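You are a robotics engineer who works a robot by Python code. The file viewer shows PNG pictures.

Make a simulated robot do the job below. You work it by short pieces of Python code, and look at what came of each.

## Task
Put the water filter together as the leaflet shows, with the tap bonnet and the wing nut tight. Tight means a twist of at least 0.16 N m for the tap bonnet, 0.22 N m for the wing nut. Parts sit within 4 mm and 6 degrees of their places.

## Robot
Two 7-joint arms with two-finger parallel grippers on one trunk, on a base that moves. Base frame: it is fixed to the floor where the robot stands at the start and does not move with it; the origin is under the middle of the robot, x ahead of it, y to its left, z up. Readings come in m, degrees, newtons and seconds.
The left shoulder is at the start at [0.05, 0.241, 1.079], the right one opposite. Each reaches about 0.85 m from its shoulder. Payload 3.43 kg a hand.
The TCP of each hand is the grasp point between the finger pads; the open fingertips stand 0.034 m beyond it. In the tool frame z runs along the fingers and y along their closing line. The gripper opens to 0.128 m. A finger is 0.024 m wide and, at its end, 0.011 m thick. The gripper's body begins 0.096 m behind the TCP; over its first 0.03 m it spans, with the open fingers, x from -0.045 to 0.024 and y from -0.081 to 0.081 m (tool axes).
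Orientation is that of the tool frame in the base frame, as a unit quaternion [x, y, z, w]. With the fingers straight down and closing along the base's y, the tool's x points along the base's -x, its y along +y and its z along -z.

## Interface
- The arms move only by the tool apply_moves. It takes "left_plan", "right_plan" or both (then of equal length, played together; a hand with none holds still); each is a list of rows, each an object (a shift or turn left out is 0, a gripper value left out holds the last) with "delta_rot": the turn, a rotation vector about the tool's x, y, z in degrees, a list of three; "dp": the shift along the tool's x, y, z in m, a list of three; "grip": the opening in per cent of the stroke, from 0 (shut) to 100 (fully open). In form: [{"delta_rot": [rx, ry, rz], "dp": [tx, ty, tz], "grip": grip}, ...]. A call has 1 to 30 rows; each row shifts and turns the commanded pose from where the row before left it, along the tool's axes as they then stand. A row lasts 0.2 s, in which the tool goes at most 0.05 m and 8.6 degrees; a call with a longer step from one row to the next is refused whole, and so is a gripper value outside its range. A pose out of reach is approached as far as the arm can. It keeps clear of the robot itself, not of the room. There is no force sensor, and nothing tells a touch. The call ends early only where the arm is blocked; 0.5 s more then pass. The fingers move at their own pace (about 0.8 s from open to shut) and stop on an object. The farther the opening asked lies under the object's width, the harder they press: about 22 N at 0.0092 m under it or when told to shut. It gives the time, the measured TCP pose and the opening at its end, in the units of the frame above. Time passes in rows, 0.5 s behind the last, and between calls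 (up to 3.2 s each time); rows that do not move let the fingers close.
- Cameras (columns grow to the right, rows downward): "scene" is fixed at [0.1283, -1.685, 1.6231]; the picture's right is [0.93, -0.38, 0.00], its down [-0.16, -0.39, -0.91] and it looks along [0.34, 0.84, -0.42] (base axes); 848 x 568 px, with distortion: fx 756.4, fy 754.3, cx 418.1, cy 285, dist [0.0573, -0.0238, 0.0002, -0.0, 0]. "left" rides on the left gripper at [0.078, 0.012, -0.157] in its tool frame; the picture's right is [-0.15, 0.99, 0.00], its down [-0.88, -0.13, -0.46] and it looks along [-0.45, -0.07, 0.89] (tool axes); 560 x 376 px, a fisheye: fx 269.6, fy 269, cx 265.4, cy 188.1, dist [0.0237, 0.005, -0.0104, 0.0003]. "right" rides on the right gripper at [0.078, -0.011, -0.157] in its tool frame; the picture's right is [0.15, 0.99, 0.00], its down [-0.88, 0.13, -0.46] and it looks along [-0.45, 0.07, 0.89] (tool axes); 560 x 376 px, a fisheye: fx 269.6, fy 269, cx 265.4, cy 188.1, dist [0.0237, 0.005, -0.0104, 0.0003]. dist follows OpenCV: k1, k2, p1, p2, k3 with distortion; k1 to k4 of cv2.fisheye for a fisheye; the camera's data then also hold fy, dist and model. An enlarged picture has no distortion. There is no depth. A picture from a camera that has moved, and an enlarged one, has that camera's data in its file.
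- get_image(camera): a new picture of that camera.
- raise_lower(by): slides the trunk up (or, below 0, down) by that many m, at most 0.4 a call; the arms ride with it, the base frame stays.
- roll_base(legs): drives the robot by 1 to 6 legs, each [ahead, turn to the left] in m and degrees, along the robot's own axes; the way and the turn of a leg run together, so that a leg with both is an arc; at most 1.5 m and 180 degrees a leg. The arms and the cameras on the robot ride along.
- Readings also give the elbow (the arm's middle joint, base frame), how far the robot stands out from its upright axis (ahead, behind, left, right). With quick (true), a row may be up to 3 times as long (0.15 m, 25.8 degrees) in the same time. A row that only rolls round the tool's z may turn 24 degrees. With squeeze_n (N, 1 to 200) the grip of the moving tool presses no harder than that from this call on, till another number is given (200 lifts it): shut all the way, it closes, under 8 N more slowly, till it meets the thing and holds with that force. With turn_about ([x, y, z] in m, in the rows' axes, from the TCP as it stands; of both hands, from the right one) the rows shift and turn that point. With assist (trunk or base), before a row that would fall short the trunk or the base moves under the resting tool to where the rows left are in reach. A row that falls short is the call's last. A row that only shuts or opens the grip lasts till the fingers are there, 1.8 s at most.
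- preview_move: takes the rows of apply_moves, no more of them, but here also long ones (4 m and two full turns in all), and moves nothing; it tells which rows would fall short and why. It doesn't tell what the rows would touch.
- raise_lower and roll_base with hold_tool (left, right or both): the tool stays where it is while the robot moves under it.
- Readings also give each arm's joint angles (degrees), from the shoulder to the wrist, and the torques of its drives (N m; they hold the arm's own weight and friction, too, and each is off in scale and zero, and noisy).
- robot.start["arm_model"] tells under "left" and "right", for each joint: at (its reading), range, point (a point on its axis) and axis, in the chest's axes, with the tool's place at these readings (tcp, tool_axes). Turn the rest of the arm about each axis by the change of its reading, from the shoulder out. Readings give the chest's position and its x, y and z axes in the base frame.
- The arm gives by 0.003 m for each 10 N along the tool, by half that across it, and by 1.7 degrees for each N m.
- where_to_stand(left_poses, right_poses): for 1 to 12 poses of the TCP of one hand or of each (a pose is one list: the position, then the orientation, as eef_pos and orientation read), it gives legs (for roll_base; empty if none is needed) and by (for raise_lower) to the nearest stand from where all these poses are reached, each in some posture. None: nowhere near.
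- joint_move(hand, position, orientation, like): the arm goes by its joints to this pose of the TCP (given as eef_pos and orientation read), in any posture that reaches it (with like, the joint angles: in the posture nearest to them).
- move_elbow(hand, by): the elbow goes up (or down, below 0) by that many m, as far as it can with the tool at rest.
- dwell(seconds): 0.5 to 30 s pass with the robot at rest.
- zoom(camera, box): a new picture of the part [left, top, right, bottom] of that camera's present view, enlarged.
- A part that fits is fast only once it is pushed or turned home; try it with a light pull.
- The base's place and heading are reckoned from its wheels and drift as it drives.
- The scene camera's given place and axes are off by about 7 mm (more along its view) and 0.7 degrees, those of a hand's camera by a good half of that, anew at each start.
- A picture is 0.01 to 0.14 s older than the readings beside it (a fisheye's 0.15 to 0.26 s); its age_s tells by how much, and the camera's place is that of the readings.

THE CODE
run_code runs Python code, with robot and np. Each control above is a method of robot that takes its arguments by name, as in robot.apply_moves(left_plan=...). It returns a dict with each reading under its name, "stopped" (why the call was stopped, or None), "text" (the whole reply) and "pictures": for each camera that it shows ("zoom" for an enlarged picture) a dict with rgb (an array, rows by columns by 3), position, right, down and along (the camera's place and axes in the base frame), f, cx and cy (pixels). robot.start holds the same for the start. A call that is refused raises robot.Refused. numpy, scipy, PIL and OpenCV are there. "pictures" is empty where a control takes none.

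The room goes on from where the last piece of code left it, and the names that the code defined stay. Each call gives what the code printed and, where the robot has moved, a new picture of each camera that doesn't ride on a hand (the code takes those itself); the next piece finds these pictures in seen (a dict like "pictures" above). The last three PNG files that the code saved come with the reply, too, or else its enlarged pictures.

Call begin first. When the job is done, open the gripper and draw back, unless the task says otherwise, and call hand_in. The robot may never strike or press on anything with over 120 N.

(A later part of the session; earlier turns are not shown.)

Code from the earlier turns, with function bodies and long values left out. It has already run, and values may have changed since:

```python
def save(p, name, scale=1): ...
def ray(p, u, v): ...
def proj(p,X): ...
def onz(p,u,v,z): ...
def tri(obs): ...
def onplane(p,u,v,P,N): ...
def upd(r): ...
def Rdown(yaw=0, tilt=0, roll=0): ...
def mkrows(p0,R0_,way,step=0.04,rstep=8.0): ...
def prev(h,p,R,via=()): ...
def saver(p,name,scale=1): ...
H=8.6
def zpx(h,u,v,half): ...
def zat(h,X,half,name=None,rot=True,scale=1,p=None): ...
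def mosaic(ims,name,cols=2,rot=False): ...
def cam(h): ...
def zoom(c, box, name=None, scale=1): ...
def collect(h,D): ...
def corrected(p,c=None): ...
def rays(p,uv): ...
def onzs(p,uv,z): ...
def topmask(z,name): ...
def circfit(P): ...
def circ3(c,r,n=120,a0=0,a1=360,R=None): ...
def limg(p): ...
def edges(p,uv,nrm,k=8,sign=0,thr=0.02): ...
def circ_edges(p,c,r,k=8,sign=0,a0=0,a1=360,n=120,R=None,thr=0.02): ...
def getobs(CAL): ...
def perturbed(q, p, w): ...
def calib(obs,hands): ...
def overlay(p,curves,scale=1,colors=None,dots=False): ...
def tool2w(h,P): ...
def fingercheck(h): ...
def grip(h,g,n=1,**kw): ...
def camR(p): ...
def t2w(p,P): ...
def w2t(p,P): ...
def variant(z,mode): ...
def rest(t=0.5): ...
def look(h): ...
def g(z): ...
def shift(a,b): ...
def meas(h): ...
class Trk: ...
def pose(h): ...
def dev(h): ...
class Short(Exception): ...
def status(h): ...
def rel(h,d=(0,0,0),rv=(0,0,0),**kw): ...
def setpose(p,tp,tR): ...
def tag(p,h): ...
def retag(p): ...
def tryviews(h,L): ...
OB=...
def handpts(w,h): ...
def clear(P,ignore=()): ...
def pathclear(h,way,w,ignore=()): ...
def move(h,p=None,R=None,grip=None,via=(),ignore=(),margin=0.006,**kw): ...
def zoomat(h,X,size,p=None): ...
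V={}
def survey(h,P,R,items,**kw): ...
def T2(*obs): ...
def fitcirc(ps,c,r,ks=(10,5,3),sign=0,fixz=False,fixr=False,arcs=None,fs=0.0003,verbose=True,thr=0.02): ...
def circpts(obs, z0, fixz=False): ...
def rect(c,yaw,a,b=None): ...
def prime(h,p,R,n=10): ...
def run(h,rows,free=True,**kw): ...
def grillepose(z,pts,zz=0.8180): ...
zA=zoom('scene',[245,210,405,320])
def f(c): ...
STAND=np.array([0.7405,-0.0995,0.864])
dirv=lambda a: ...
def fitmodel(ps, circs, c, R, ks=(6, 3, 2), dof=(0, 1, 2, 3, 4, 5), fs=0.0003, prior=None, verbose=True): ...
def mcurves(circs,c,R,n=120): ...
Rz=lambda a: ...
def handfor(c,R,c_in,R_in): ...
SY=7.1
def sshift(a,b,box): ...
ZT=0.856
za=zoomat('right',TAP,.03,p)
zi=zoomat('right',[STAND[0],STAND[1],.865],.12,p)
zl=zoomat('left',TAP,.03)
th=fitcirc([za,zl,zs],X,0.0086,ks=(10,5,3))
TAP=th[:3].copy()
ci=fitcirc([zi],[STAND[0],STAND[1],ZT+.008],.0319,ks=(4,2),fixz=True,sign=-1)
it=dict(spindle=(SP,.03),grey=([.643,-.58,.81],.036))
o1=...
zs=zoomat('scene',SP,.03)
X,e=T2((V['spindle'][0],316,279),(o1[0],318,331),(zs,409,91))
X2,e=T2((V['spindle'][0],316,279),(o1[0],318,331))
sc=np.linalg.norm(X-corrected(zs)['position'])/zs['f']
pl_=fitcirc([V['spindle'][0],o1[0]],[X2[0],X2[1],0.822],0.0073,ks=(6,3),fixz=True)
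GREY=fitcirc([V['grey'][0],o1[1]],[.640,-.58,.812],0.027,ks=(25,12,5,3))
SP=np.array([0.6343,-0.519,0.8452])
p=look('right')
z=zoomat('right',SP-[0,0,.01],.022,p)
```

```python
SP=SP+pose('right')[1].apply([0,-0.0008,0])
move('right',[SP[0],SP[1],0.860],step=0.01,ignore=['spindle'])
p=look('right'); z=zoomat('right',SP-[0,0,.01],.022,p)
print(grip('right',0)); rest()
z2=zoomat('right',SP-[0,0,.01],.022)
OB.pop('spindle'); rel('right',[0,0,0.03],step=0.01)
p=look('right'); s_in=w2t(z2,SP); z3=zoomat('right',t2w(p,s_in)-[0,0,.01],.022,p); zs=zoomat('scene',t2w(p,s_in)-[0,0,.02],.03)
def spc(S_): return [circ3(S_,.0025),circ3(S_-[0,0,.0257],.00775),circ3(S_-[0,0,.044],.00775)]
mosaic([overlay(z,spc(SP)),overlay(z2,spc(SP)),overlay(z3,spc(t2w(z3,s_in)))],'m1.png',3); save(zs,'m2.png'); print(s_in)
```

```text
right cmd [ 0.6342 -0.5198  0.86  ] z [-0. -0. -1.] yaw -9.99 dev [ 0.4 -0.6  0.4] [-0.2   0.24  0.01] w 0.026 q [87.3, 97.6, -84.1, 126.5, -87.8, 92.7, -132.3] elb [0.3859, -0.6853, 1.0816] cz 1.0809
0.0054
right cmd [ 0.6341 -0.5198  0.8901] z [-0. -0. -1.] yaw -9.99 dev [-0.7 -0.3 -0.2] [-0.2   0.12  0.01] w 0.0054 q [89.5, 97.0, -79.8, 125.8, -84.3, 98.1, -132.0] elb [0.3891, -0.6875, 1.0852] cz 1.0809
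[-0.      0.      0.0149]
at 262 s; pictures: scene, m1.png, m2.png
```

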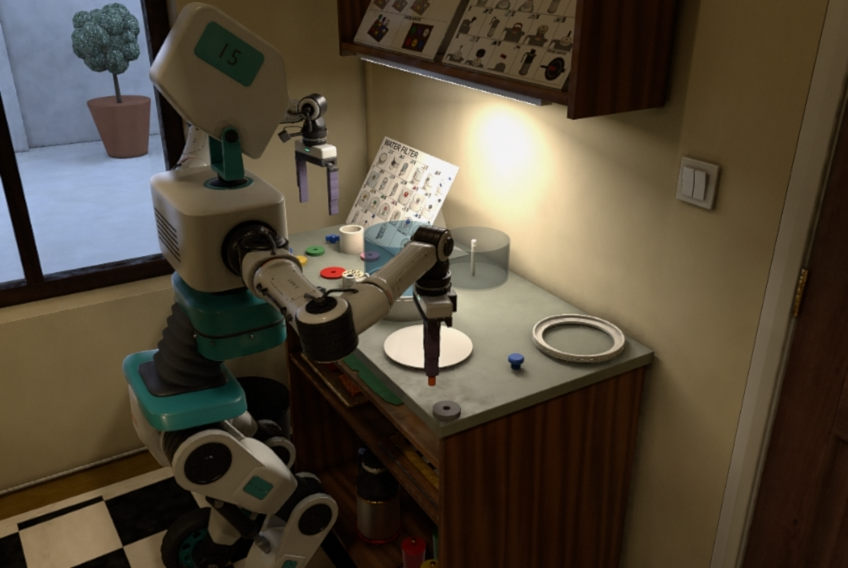

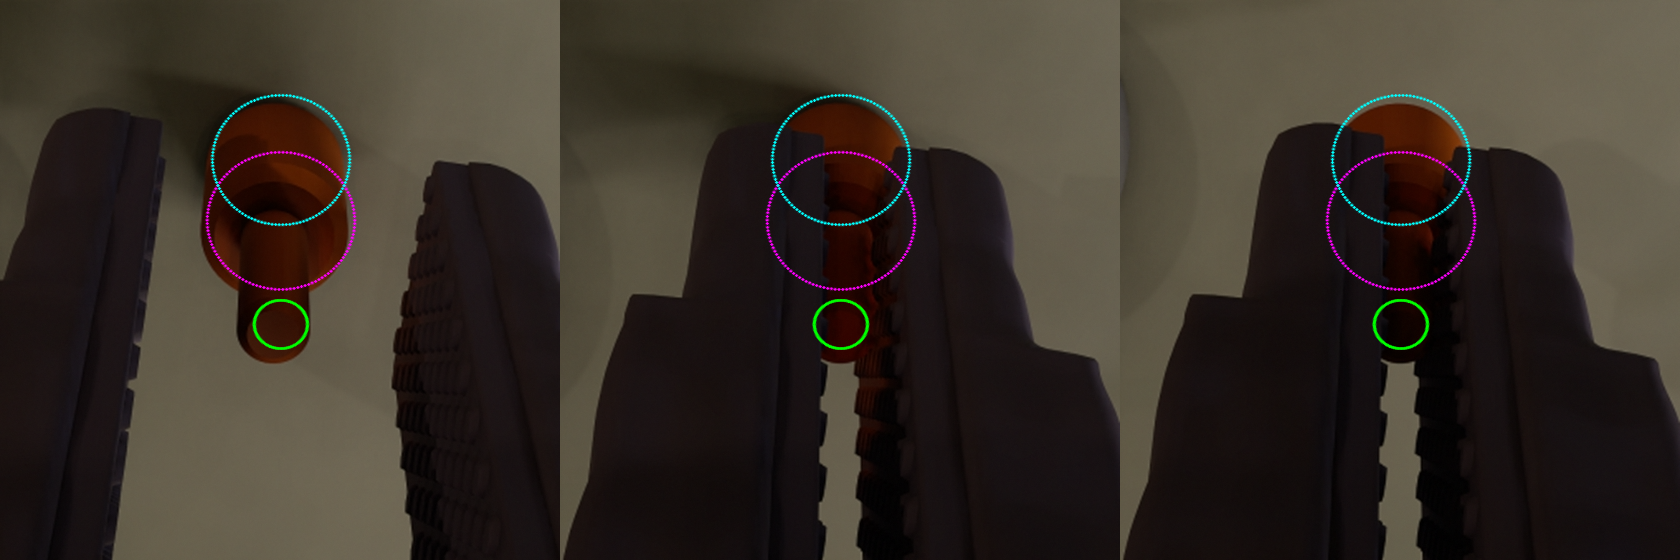

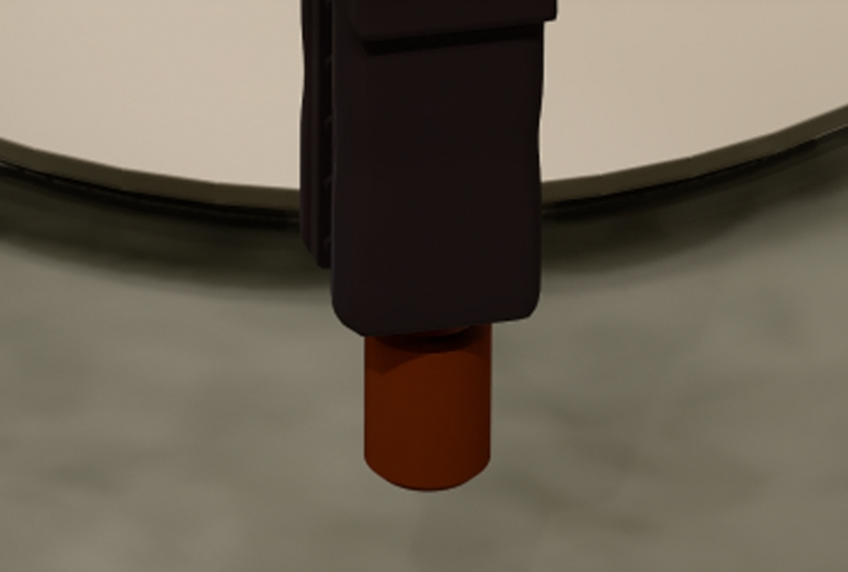

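```python
OB['tap'][:2]=TAP[:2]
move('right',[TAP[0]-0.0005,TAP[1],0.985],Rdown(SY),via=[([0.63,-0.50,0.99],Rdown(-10)),([0.595,-0.25,0.99],Rdown(SY))])
move('right',[TAP[0]-0.0005,TAP[1],0.969],step=0.008)
move('left',[0.68,0.09,0.95],Rdown(H,0,-30))
p=look('right'); zr=zoomat('right',TAP+[0,0,.008],.025,p); zl=zoomat('left',TAP+[0,0,.008],.028); zs=zoomat('scene',TAP+[0,0,.008],.028)
mosaic([zr,zl],'m1.png'); save(zs,'m2.png')
```

```text
right cmd [ 0.5986 -0.1148  0.9849] z [ 0. -0. -1.] yaw 7.10 dev [-0.4  0.9 -1.4] [-0.11 -0.   -0.1 ] w 0.0054 q [111.9, 17.6, -85.1, 110.2, -66.4, 93.3, -84.0] elb [0.6451, -0.4078, 1.1956] cz 1.0817
right cmd [ 0.5986 -0.1148  0.969 ] z [ 0. -0. -1.] yaw 7.10 dev [-1.3 -0.7 -0.1] [-0.11  0.11 -0.1 ] w 0.0054 q [111.4, 18.1, -87.1, 111.5, -67.5, 91.3, -84.0] elb [0.6489, -0.4103, 1.1921] cz 1.0811
left cmd [0.68 0.09 0.95] z [ 0.075 -0.494 -0.866] yaw 8.60 dev [-0.8  0.9  0.6] [0.   0.06 0.05] w 0.1281 q [111.1, 58.5, -103.4, 106.3, -56.8, 70.3, -137.1] elb [0.4149, 0.3777, 1.14] cz 1.0827
at 268 s; pictures: scene, m1.png, m2.png
```

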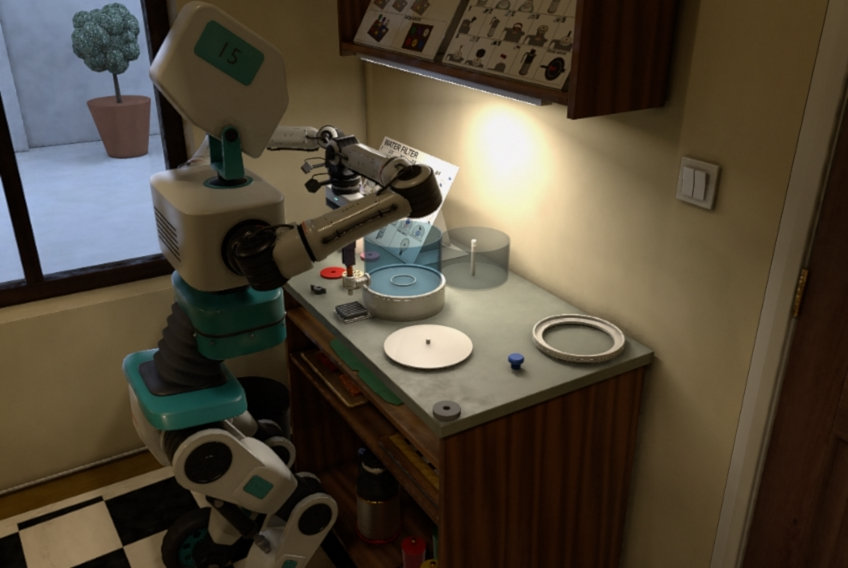

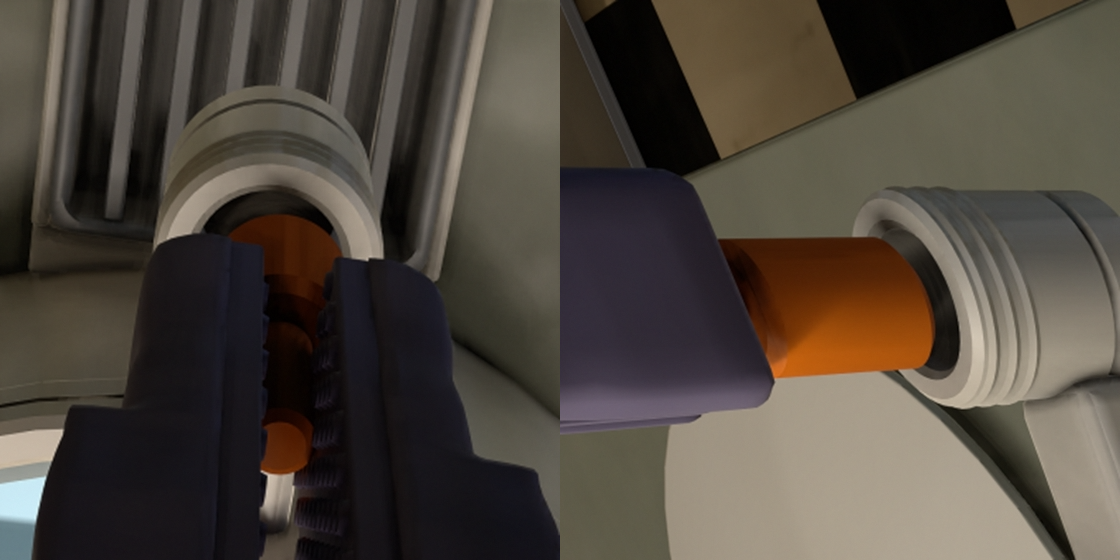

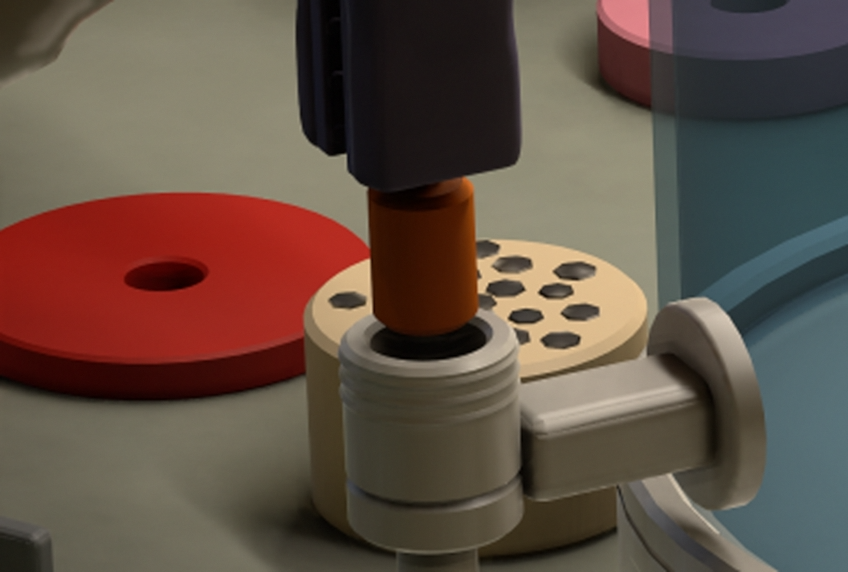

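```python
rel('right',[0.0001,-0.0016,0]); rel('right',[0,0,-0.0025])
p=look('right'); zr=zoomat('right',TAP+[0,0,.008],.025,p); zl=zoomat('left',TAP+[0,0,.008],.028); zs=zoomat('scene',TAP+[0,0,.008],.028)
mosaic([zr,zl],'m1.png'); save(zs,'m2.png')
```

```text
right cmd [ 0.5987 -0.1164  0.969 ] z [-0. -0. -1.] yaw 7.10 dev [0.1 1.5 0.9] [-0.11 -0.01 -0.1 ] w 0.0054 q [111.2, 18.3, -87.2, 111.9, -67.8, 91.2, -84.0] elb [0.6483, -0.4127, 1.1934] cz 1.0827
right cmd [ 0.5986 -0.1164  0.9665] z [-0. -0. -1.] yaw 7.10 dev [-0.1  0.4  0.2] [-0.1  -0.01  0.01] w 0.0054 q [110.9, 18.3, -87.4, 112.0, -68.1, 90.9, -83.9] elb [0.6504, -0.4123, 1.1905] cz 1.0827
at 270 s; pictures: scene, m1.png, m2.png
```

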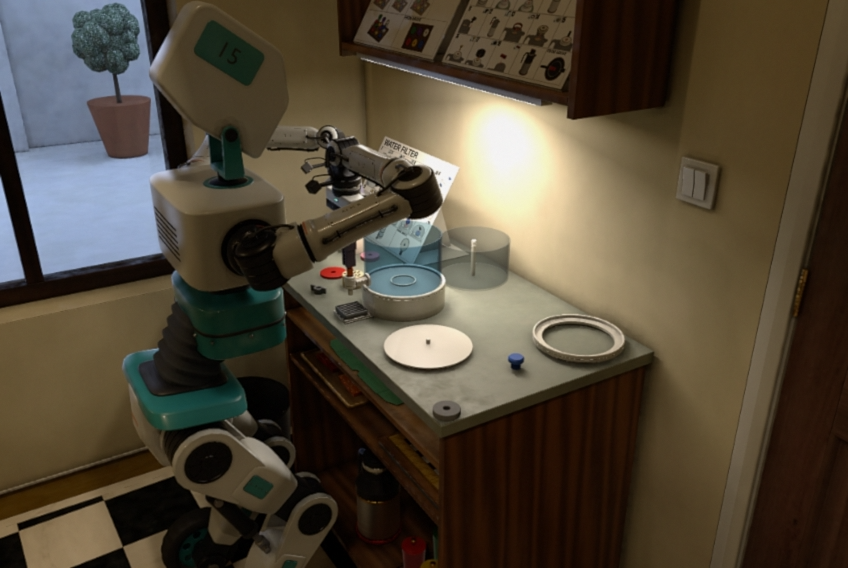

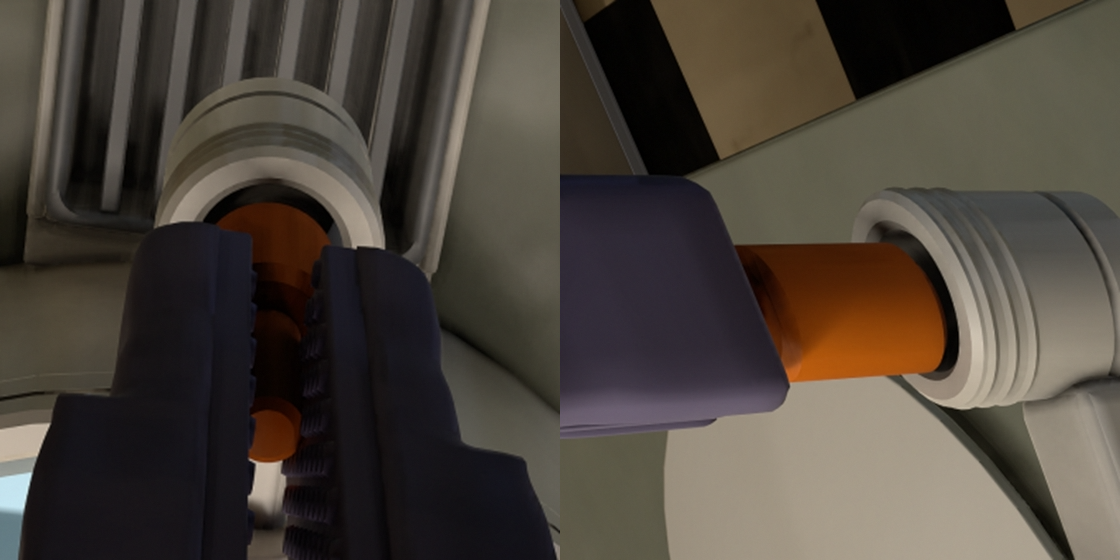

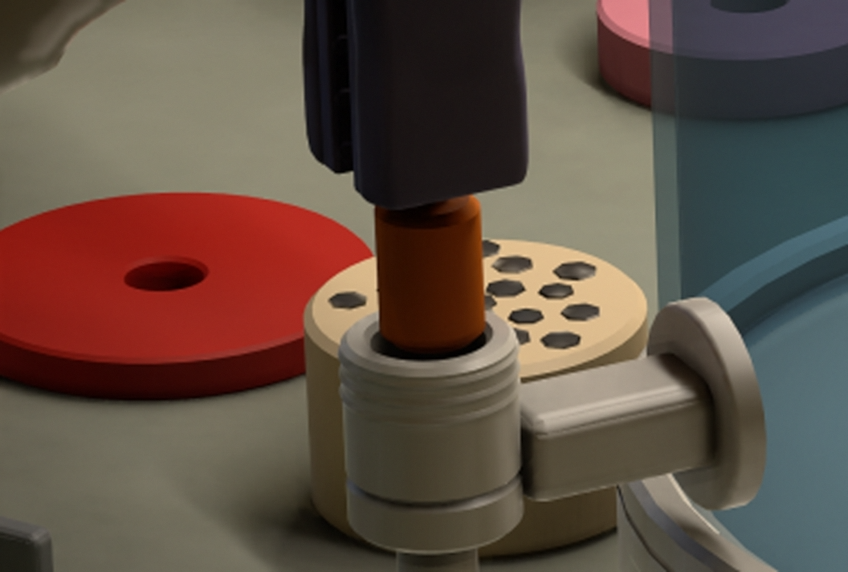

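```python
zs0=zoomat('scene',TAP+[0,0,.008],.028)
P0=pose('right')[0]+[-0.0005,-0.0004,0]
for zz in (0.963,0.959,0.953,0.948,0.9455):
    move('right',[P0[0],P0[1],zz],step=0.003,free=False,ignore=['tap','taparm'],quiet=True)
    zs=zoomat('scene',TAP+[0,0,.008],.028); sh=sshift(zs0,zs,(520,330,770,500)); print(zz,dev('right'),sh)
    if np.linalg.norm(sh[0])>6: break
zl=zoomat('left',TAP+[0,0,.008],.028)
mosaic([zs,zl],'m2.png')
```

```text
0.963 (array([ 0.3, -0.7, -0.4]), array([-0.11, -0.01,  0.01])) (array([ 0., -0.], dtype=float32), 1.0)
0.959 (array([ 0.4, -0.1,  0.6]), array([-0.11, -0.01, -0.1 ])) (array([0.1, 0. ], dtype=float32), 1.0)
0.953 (array([-0.5, -0.6,  0. ]), array([-0.11, -0.01, -0.1 ])) (array([0.1, 0. ], dtype=float32), 1.0)
0.948 (array([ 0.7, -1.4, -2.5]), array([-0.11,  0.1 , -0.1 ])) (array([0.1, 0. ], dtype=float32), 1.0)
0.9455 (array([-0. , -0.1, -0.4]), array([-0.11,  0.1 , -0.1 ])) (array([0.1, 0. ], dtype=float32), 1.0)
at 274 s; pictures: scene, m2.png
```

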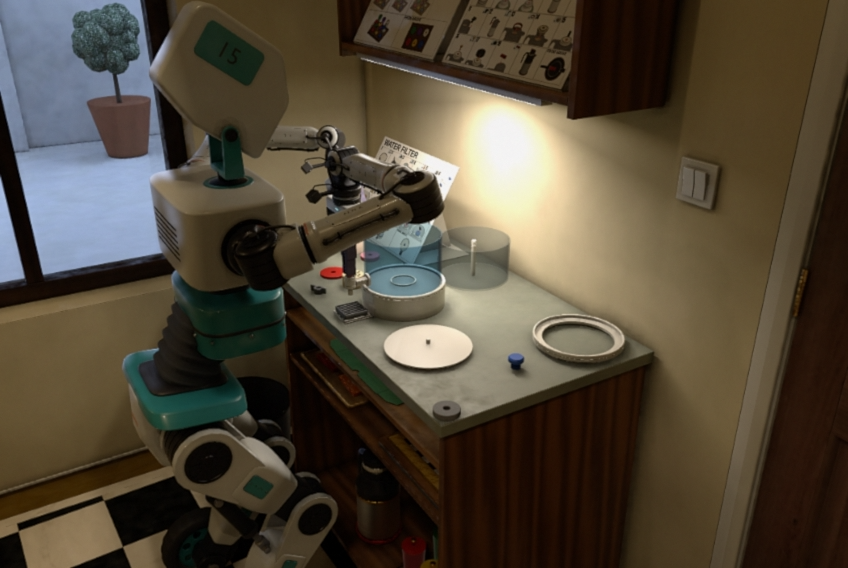

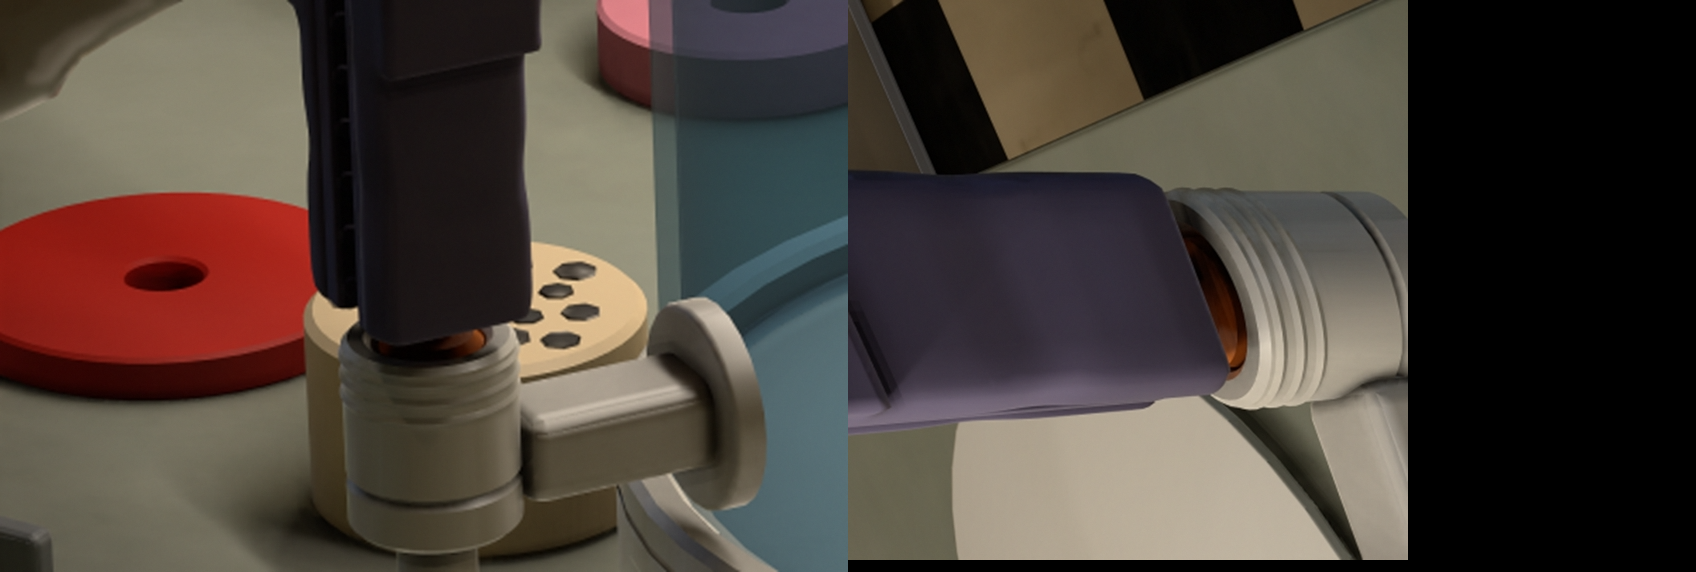

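```python
for zz in (0.9440,0.9428,0.9416):
    move('right',[P0[0],P0[1],zz],step=0.003,free=False,ignore=['tap','taparm'],quiet=True)
    zs=zoomat('scene',TAP+[0,0,.008],.028); sh=sshift(zs0,zs,(520,330,770,500)); print(zz,dev('right'),sh)
    if np.linalg.norm(sh[0])>1: break
grip('right',20)
rel('right',[0,0,0.04],step=0.012,ignore=['tap','taparm'])
p=look('right'); zr=zoomat('right',TAP+[0,0,.008],.025,p); zl=zoomat('left',TAP+[0,0,.008],.028); zs=zoomat('scene',TAP+[0,0,.008],.028); print(sshift(zs0,zs,(520,330,770,500)))
mosaic([zr,zl],'m1.png'); save(zs,'m2.png')
```

```text
0.944 (array([-0. , -0. ,  0.8]), array([-0.11, -0.01, -0.1 ])) (array([0.1, 0. ], dtype=float32), 1.0)
0.9428 (array([-0.1, -0. ,  1.9]), array([-0.11, -0.01, -0.1 ])) (array([0.1, 0.1], dtype=float32), 1.0)
0.9416 (array([-0.1, -0. ,  3. ]), array([-0.11, -0.01, -0.1 ])) (array([0.1, 0.1], dtype=float32), 1.0)
right cmd [ 0.5981 -0.1168  0.9816] z [-0. -0. -1.] yaw 7.10 dev [-0.   0.7  1.3] [ 0.01 -0.12 -0.1 ] w 0.0257 q [111.8, 18.4, -85.5, 111.1, -66.7, 92.8, -84.1] elb [0.6469, -0.4126, 1.1963] cz 1.0827
(array([-0.2, -0. ], dtype=float32), 1.0)
at 278 s; pictures: scene, m1.png, m2.png
```

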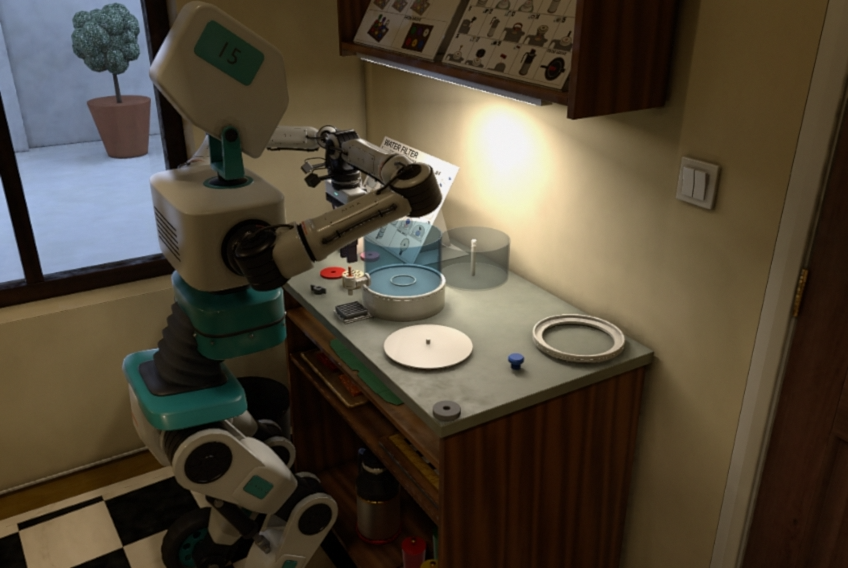

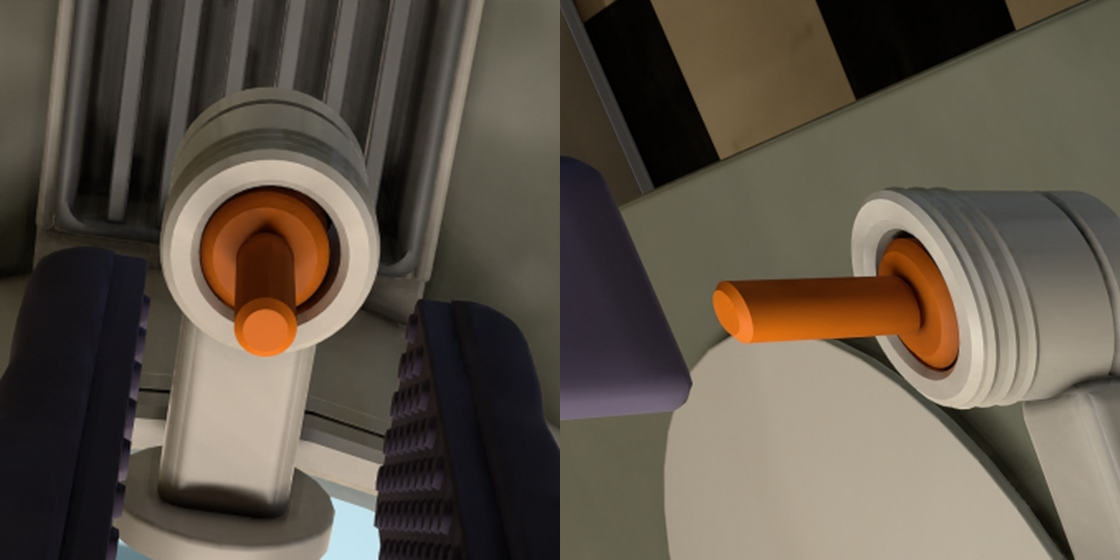

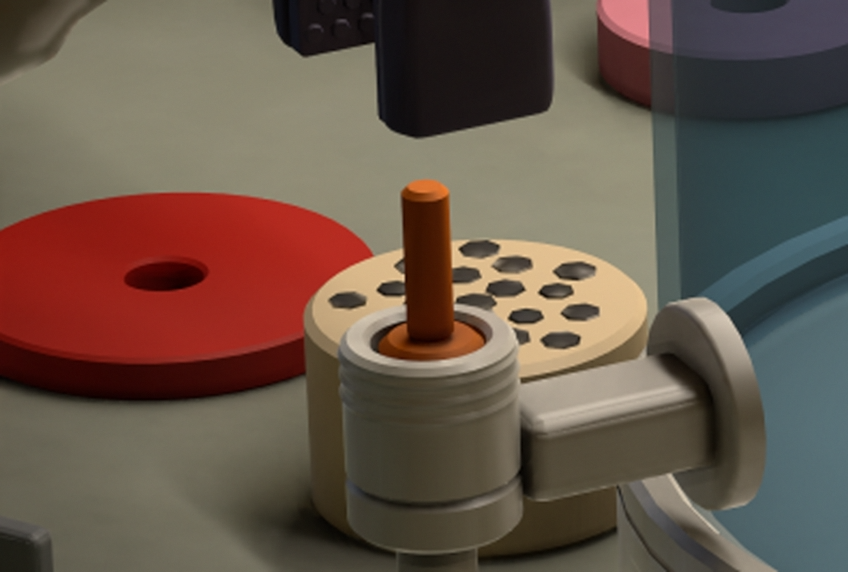

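```python
STEM,e=T2((zr,265,329),(zl,167,312),(zs,425,187)); print(STEM,e)
OB['stem']=[STEM[0],STEM[1],.004,.9,STEM[2],0]
move('right',[0.66,-0.36,0.99],Rdown(-10),via=[([0.595,-0.14,1.0],Rdown(SY)),([0.595,-0.28,1.0],Rdown(0))])
it=dict(bonnet=([.513,.42,.812],.03),handle=([.69,.35,.815],.035),sleeve=([.725,.275,.84],.06))
p1,o1=survey('left',[0.56,0.36,0.93],Rdown(H+50),it,via=[([0.62,0.2,0.98],Rdown(H+20))])
p2,o2=survey('left',[0.58,0.40,0.92],Rdown(H+130,5),it)
mosaic(o1+o2,'m1.png',3); mosaic([p1,p2],'m2.png')
```

```text
[ 0.5992 -0.1169  0.9301] [0.0005, 0.0004, 0.0006]
right cmd [ 0.66 -0.36  0.99] z [-0.  0. -1.] yaw -10.00 dev [ 1.7 -0.6 -0.7] [-0.  -0.  -0.1] w 0.0257 q [110.4, 64.1, -84.2, 121.3, -69.2, 105.6, -100.6] elb [0.5419, -0.6206, 1.1372] cz 1.0842
left cmd [0.5601 0.36   0.93  ] z [-0. -0. -1.] yaw 58.59 dev [ 1.6 -0.   0.1] [-0.21  0.14 -0.03] w 0.1281 q [126.9, 86.8, -112.5, 108.6, -83.3, 102.9, -108.0] elb [0.2722, 0.4092, 1.0979] cz 1.0811
left cmd [0.58 0.4  0.92] z [-0.065  0.058 -0.996] yaw 138.60 dev [ 1.3 -1.3 -0. ] [0.05 0.24 0.25] w 0.1281 q [120.5, 81.1, -111.9, 98.4, -86.9, 102.0, -33.6] elb [0.2995, 0.4089, 1.1163] cz 1.0864
at 286 s; pictures: scene, m1.png, m2.png
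```

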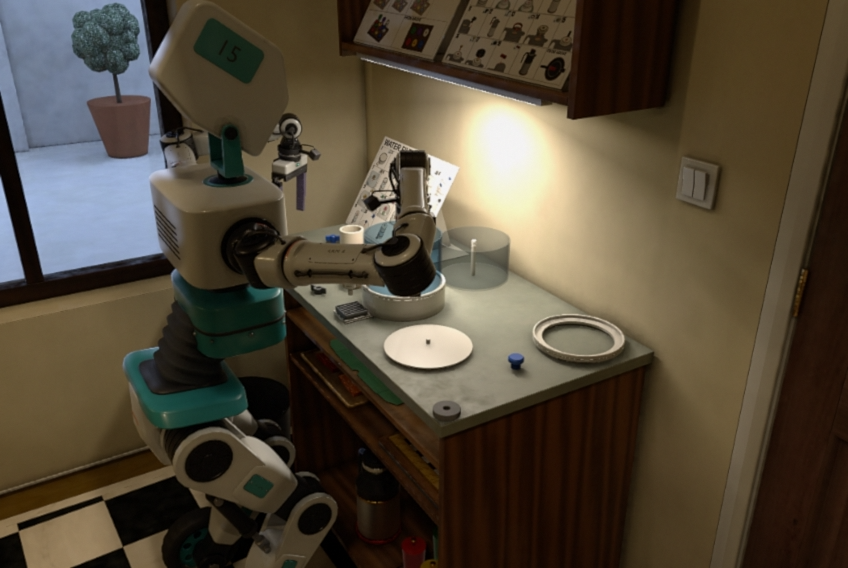

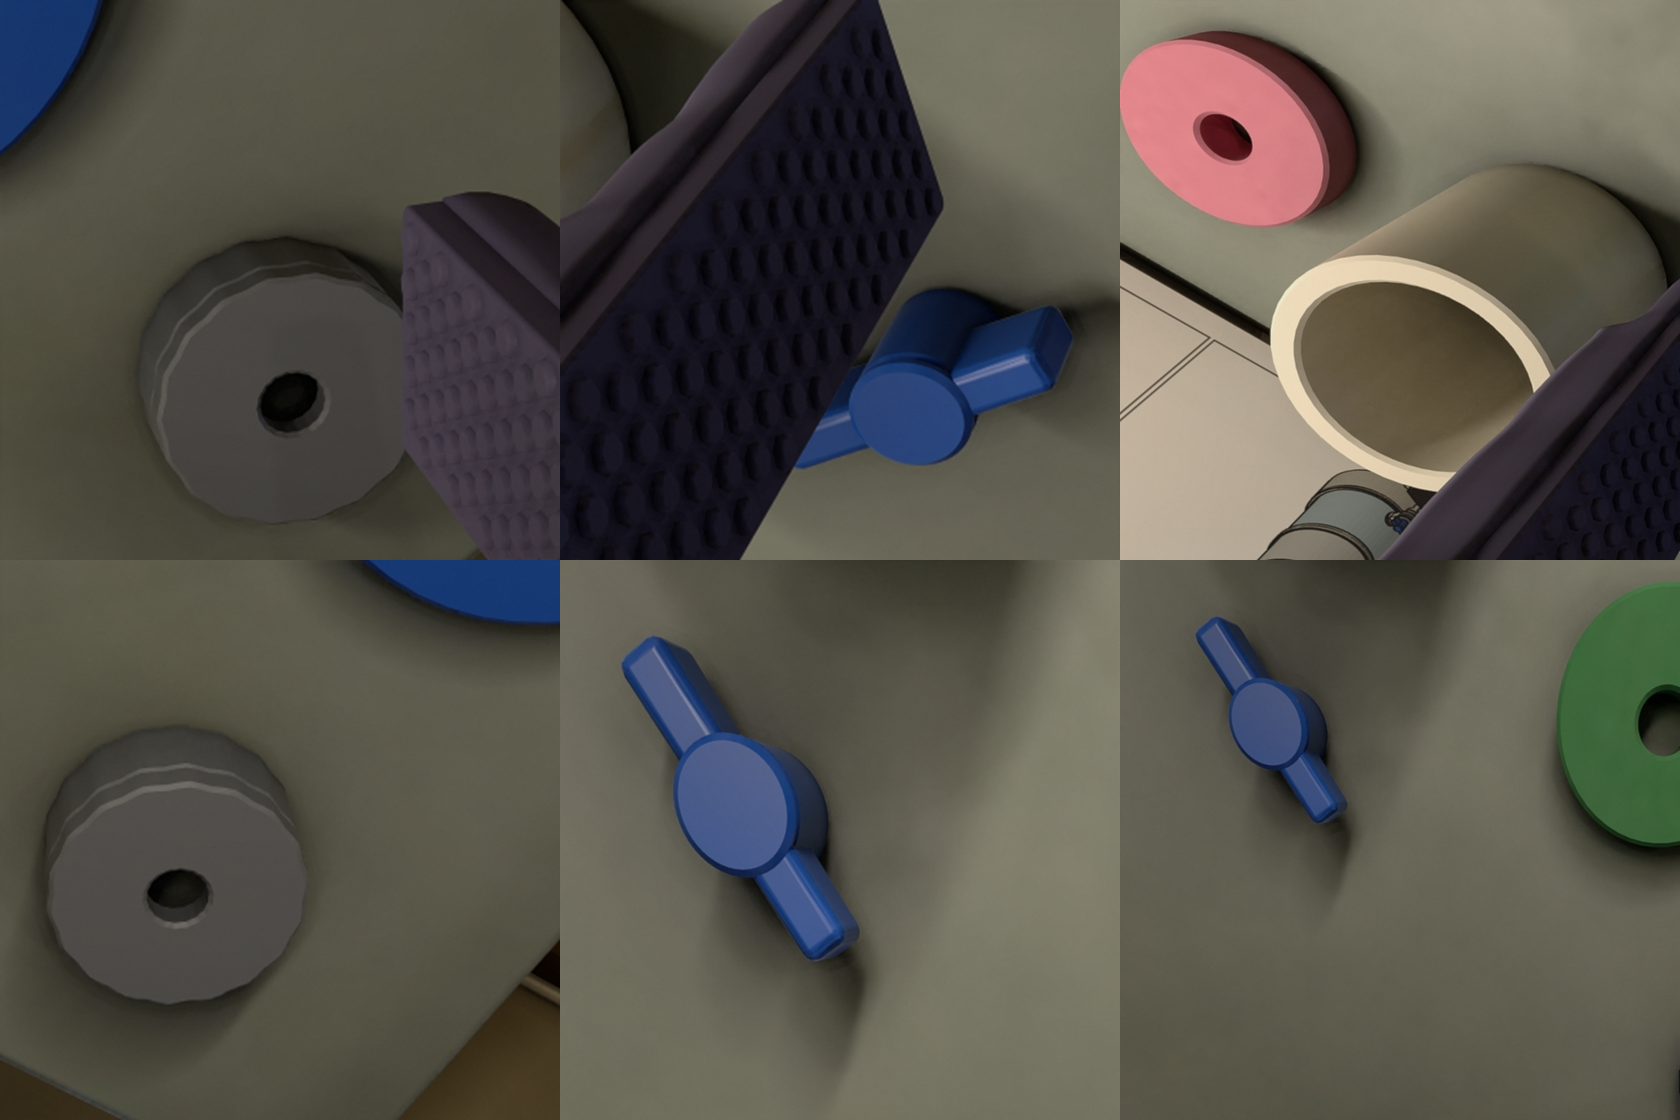

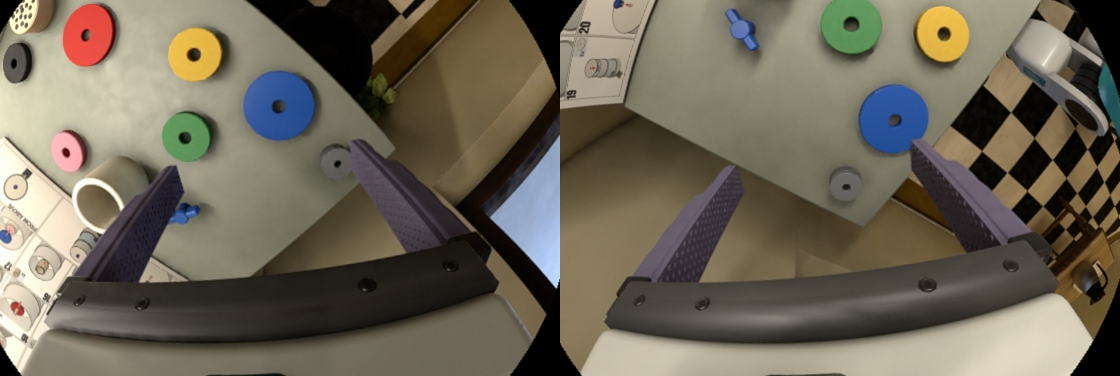

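```python
X,e=T2((o1[0],294,404),(o2[0],178,338)); print('bonnet',X,e)
print('with scene',T2((o1[0],294,404),(o2[0],178,338),(zA,202/1.5,223/1.5)))
BON=fitcirc([o1[0],o2[0]],X-[0,0,.0005],0.0175,ks=(10,5,3),fs=0.0005)
bh=fitcirc([o1[0],o2[0]],X-[0,0,.0005],0.0043,ks=(4,3),fixz=True)
X,e=T2((o1[1],351,417),(o2[1],172,244)); print('handle',X,e); print(T2((o1[1],351,417),(o2[1],172,244),(zA,696/1.5,199/1.5)))
HT=fitcirc([o1[1],o2[1]],X-[0,0,.0008],0.0085,ks=(6,3),fixz=True)
w=onzs(corrected(o2[1]),[(80,88),(266,390)],X[2]-0.003); print(w,np.linalg.norm(w[0]-w[1]),np.degrees(np.arctan2(*(w[1]-w[0])[[1,0]])))
V['handle']=[o1[1],o2[1]]
# finger profile from the scene camera: hand turned so the closing line lies across the view
grip('right',0)
move('right',[0.80,-0.45,0.92],Rdown(-118)); rest()
zs=zoomat('scene',pose('right')[0]+[0,0,0.03],.08)
cur=[tool2w('right',[[0,sg*t,z] for z in (0.034,-0.096)]) for sg in(-1,1) for t in (0.011,0.016,0.021)]
mosaic([overlay(zs,cur+[tool2w('right',[[0,-.03,z],[0,.03,z]]) for z in (0,-0.03,-0.06)],1.8)],'m1.png',1)
```

```text
bonnet [0.5192 0.4338 0.8162] [0.0001, 0.0001]
with scene (array([0.5199, 0.4333, 0.8168]), [0.0006, 0.0004, 0.0009])
circle [0.5192 0.4338 0.8153 0.018 ] n [94, 112] inl 1.0 med mm 0.16
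circle [0.5193 0.4337 0.8157 0.0042] n [116, 118] inl 1.0 med mm 0.09
handle [0.6973 0.3699 0.8213] [0.0002, 0.0002]
(array([0.6976, 0.3699, 0.8216]), [0.0004, 0.0003, 0.0006])
circle [0.6974 0.3699 0.8205 0.009 ] n [117, 76] inl 0.98 med mm 0.11
[[0.7175 0.3621 0.8183]
 [0.6771 0.3778 0.8183]] 0.04341364418731364 158.72021417510933
right cmd [ 0.8  -0.45  0.92] z [-0. -0. -1.] yaw -118.00 dev [ 0.8 -0.  -0.3] [-0.17  0.29  0.1 ] w 0.0002 q [104.1, 62.4, -95.0, 91.2, -83.2, 97.6, -24.4] elb [0.5577, -0.6176, 1.1154] cz 1.0783
at 291 s; pictures: scene, m1.png
```

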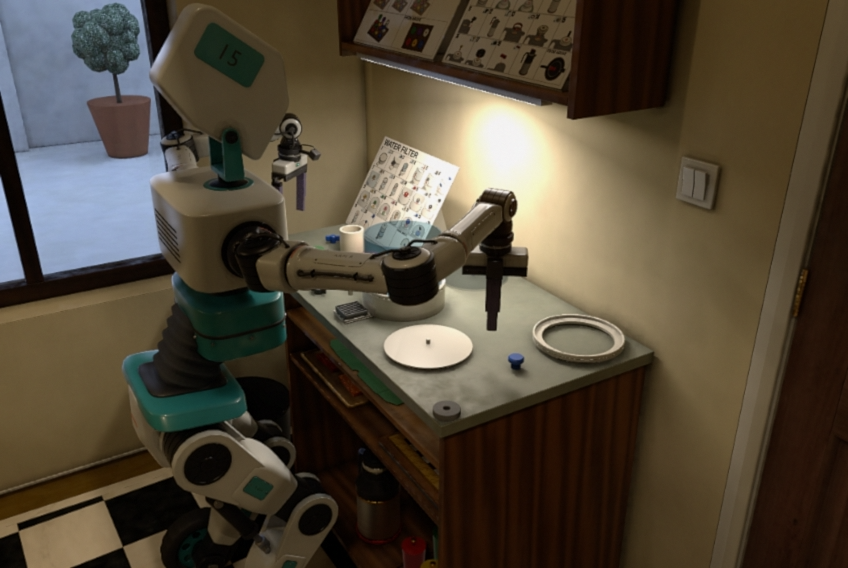

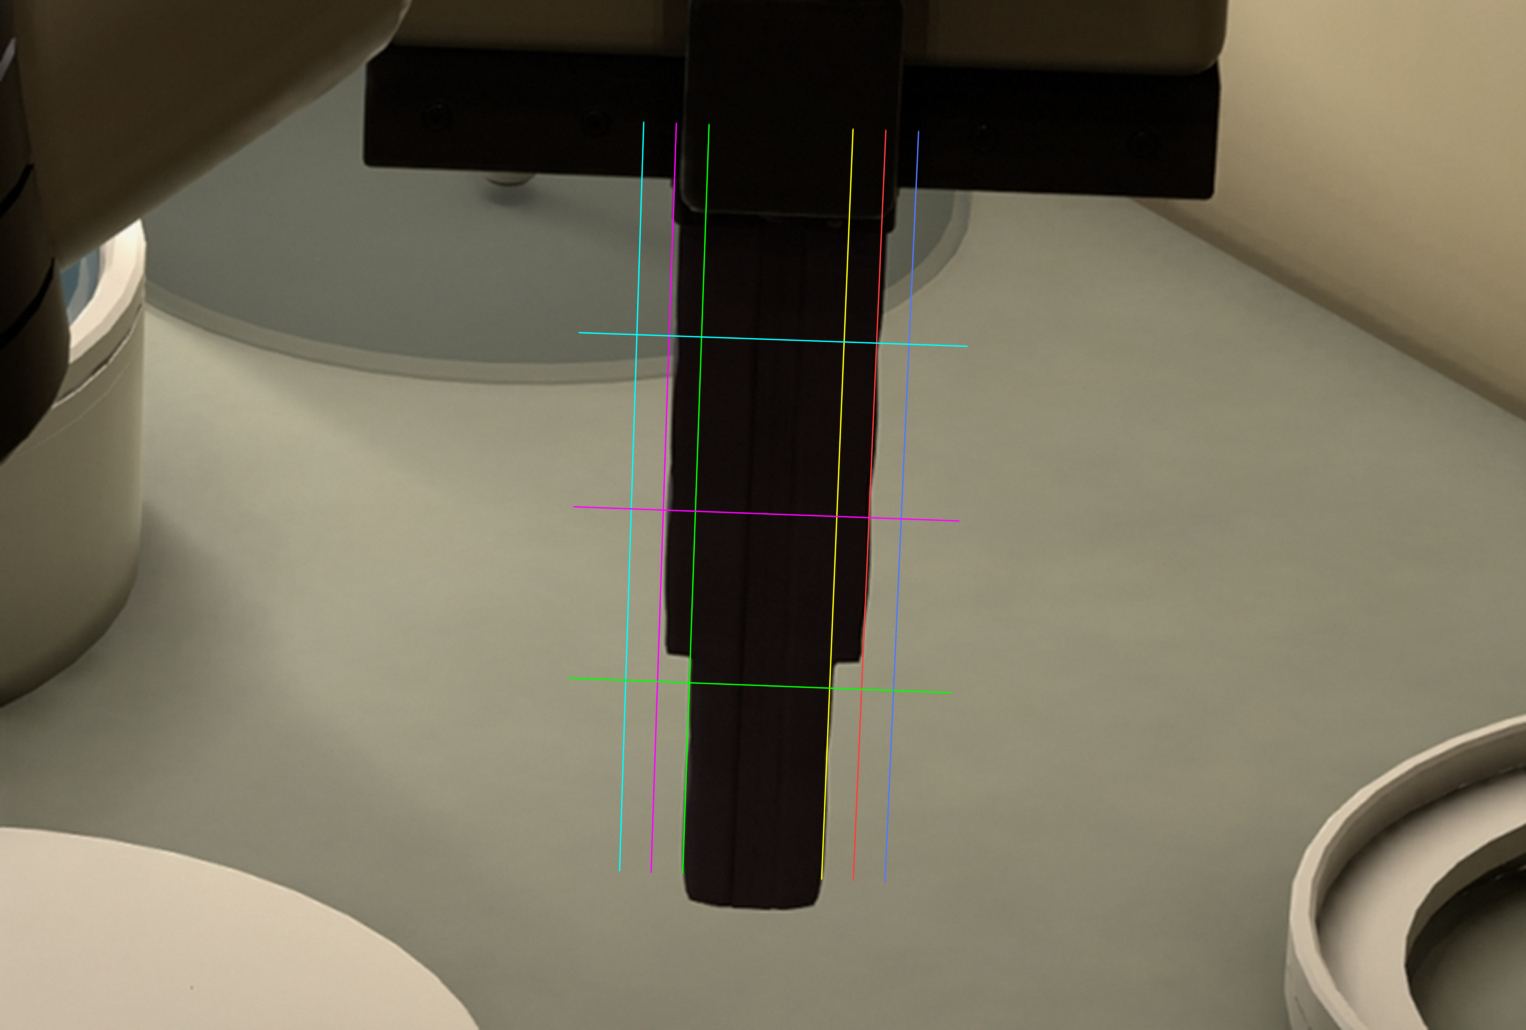

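```python
def handpts(w,h):
    P=[]
    for sg in(-1,1):
        for z in np.arange(0.034,-0.097,-0.005):
            t=0.011 if z>-0.003 else 0.0165
            for x in(-.012,0,.012):
                for y in(0,t/2,t): P.append([x,sg*(w/2+y),z])
    for z in(-.096,-.111,-.126,-.15):
        for x in(-.045,-.02,0,.024):
            for y in np.linspace(-.081,.081,13): P.append([x,y,z])
    for z in(-.14,-.16,-.19):
        for x in(.05,.075,.10):
            for y in(-.03,0,.03): P.append([x,y,z])
    for z in np.arange(-.17,-.28,-.021):
        for a in np.arange(0,6.28,0.52): P.append([.05*np.cos(a),.05*np.sin(a),z])
    return np.array(P)
move('right',[0.78,-0.40,0.97],Rdown(-40),grip=100)
BON=np.array([0.5193,0.4337,0.8165]); OB['bonnet']=[BON[0],BON[1],.018,.8,.8165,0]; OB['handle']=[.6974,.3699,.023,.8,.822,0]
move('left',[BON[0],BON[1],0.862],Rdown(100),grip=42,via=[([BON[0],BON[1],0.90],Rdown(100))])
p=look('left'); z=zoomat('left',BON,.03,p)
b=fitcirc([z],BON-[0,0,.001],0.018,ks=(10,5,3),fs=0.0005,fixz=True); bh=fitcirc([z],b[:3],0.0042,ks=(4,3),fixz=True)
mosaic([overlay(z,[circ3(b[:3],b[3]),circ3(bh[:3],bh[3])],1.4)],'m1.png',1)
```

```text
right cmd [ 0.78 -0.4   0.97] z [ 0.  0. -1.] yaw -40.00 dev [ 1.7 -0.8  0.6] [ 0.03 -0.25  0.23] w 0.128 q [105.8, 58.2, -88.5, 95.5, -80.1, 103.8, -92.7] elb [0.5701, -0.6054, 1.1297] cz 1.0815
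left cmd [0.5193 0.4337 0.862 ] z [-0. -0. -1.] yaw 100.00 dev [-0.3  1.  -0.7] [-0.01  0.16  0.22] w 0.0542 q [117.0, 97.6, -110.3, 103.6, -91.8, 97.1, -82.1] elb [0.2193, 0.4027, 1.0615] cz 1.0779
circle [0.52   0.4327 0.8155 0.0179] n [96] inl 1.0 med mm 0.12
circle [0.5202 0.4328 0.8155 0.0042] n [115] inl 1.0 med mm 0.03
at 296 s; pictures: scene, m1.png
```

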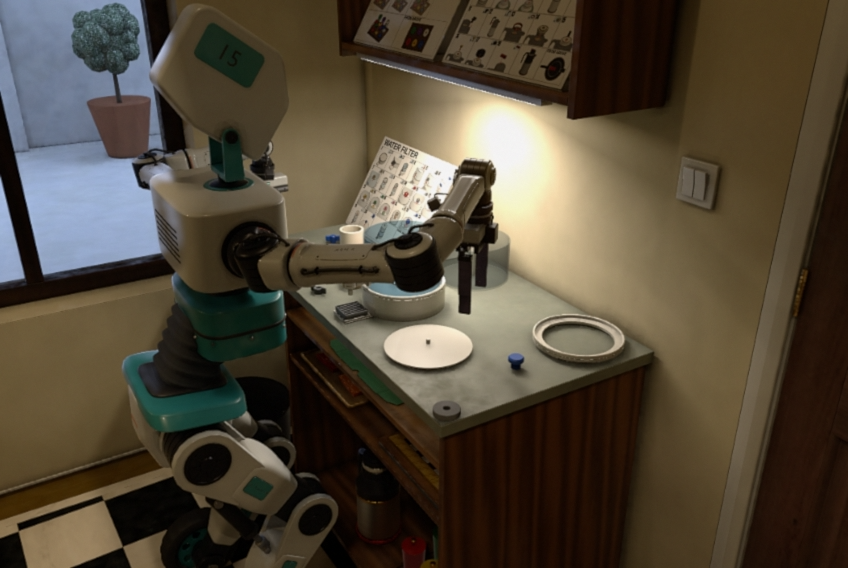

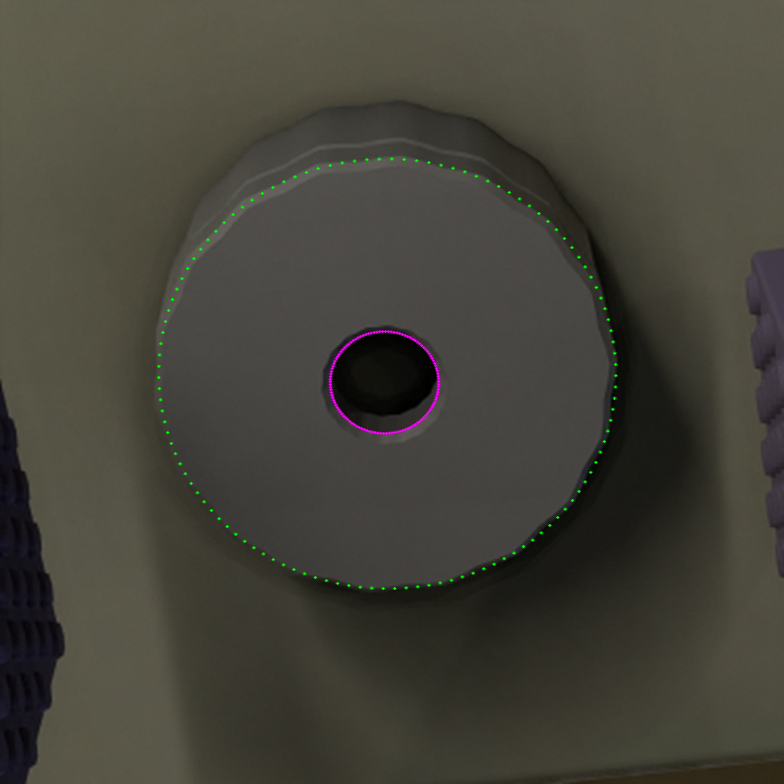

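```python
BON=np.array([0.5201,0.4328,0.8155])
move('left',[BON[0],BON[1],0.8385],step=0.008,ignore=['bonnet','table'])
print(grip('left',0)); rest()
z0=zoomat('left',BON,.03); b=fitcirc([z0],BON,0.018,ks=(10,5,3),fs=0.0005,fixz=True); bh=fitcirc([z0],b[:3],0.0042,ks=(4,3),fixz=True)
b_in=w2t(z0,bh[:3]); print(b_in,w2t(z0,b[:3]))
OB.pop('bonnet'); rel('left',[0,0,0.06],step=0.015,ignore=['table'])
p=look('left'); z1=zoomat('left',t2w(p,b_in),.03,p); bh=fitcirc([z1],t2w(z1,b_in),0.0042,ks=(4,3),fixz=True); print(w2t(z1,bh[:3]))
mosaic([z0,z1],'m1.png')
```

```text
left cmd [0.52   0.4328 0.8385] z [-0. -0. -1.] yaw 100.01 dev [-0.7 -0.5  0.6] [-0.1   0.22  0.21] w 0.0542 q [114.4, 97.6, -112.3, 103.9, -92.5, 92.8, -81.6] elb [0.2193, 0.4027, 1.0615] cz 1.0778
0.0354
circle [0.52   0.4338 0.8155 0.0181] n [102] inl 1.0 med mm 0.12
circle [0.52   0.4338 0.8155 0.0043] n [115] inl 0.98 med mm 0.03
[-0.0011 -0.0001  0.023 ] [-0.001  -0.0002  0.023 ]
left cmd [0.52   0.4327 0.8985] z [-0. -0. -1.] yaw 100.02 dev [ 0.  -0.4 -0.5] [-0.    0.14  0.28] w 0.0354 q [117.0, 96.0, -104.3, 102.8, -89.8, 103.0, -81.3] elb [0.2262, 0.4029, 1.066] cz 1.0778
circle [0.5199 0.4337 0.8755 0.0043] n [114] inl 1.0 med mm 0.03
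[-0.001  -0.0001  0.023 ]
at 300 s; pictures: scene, m1.png
```

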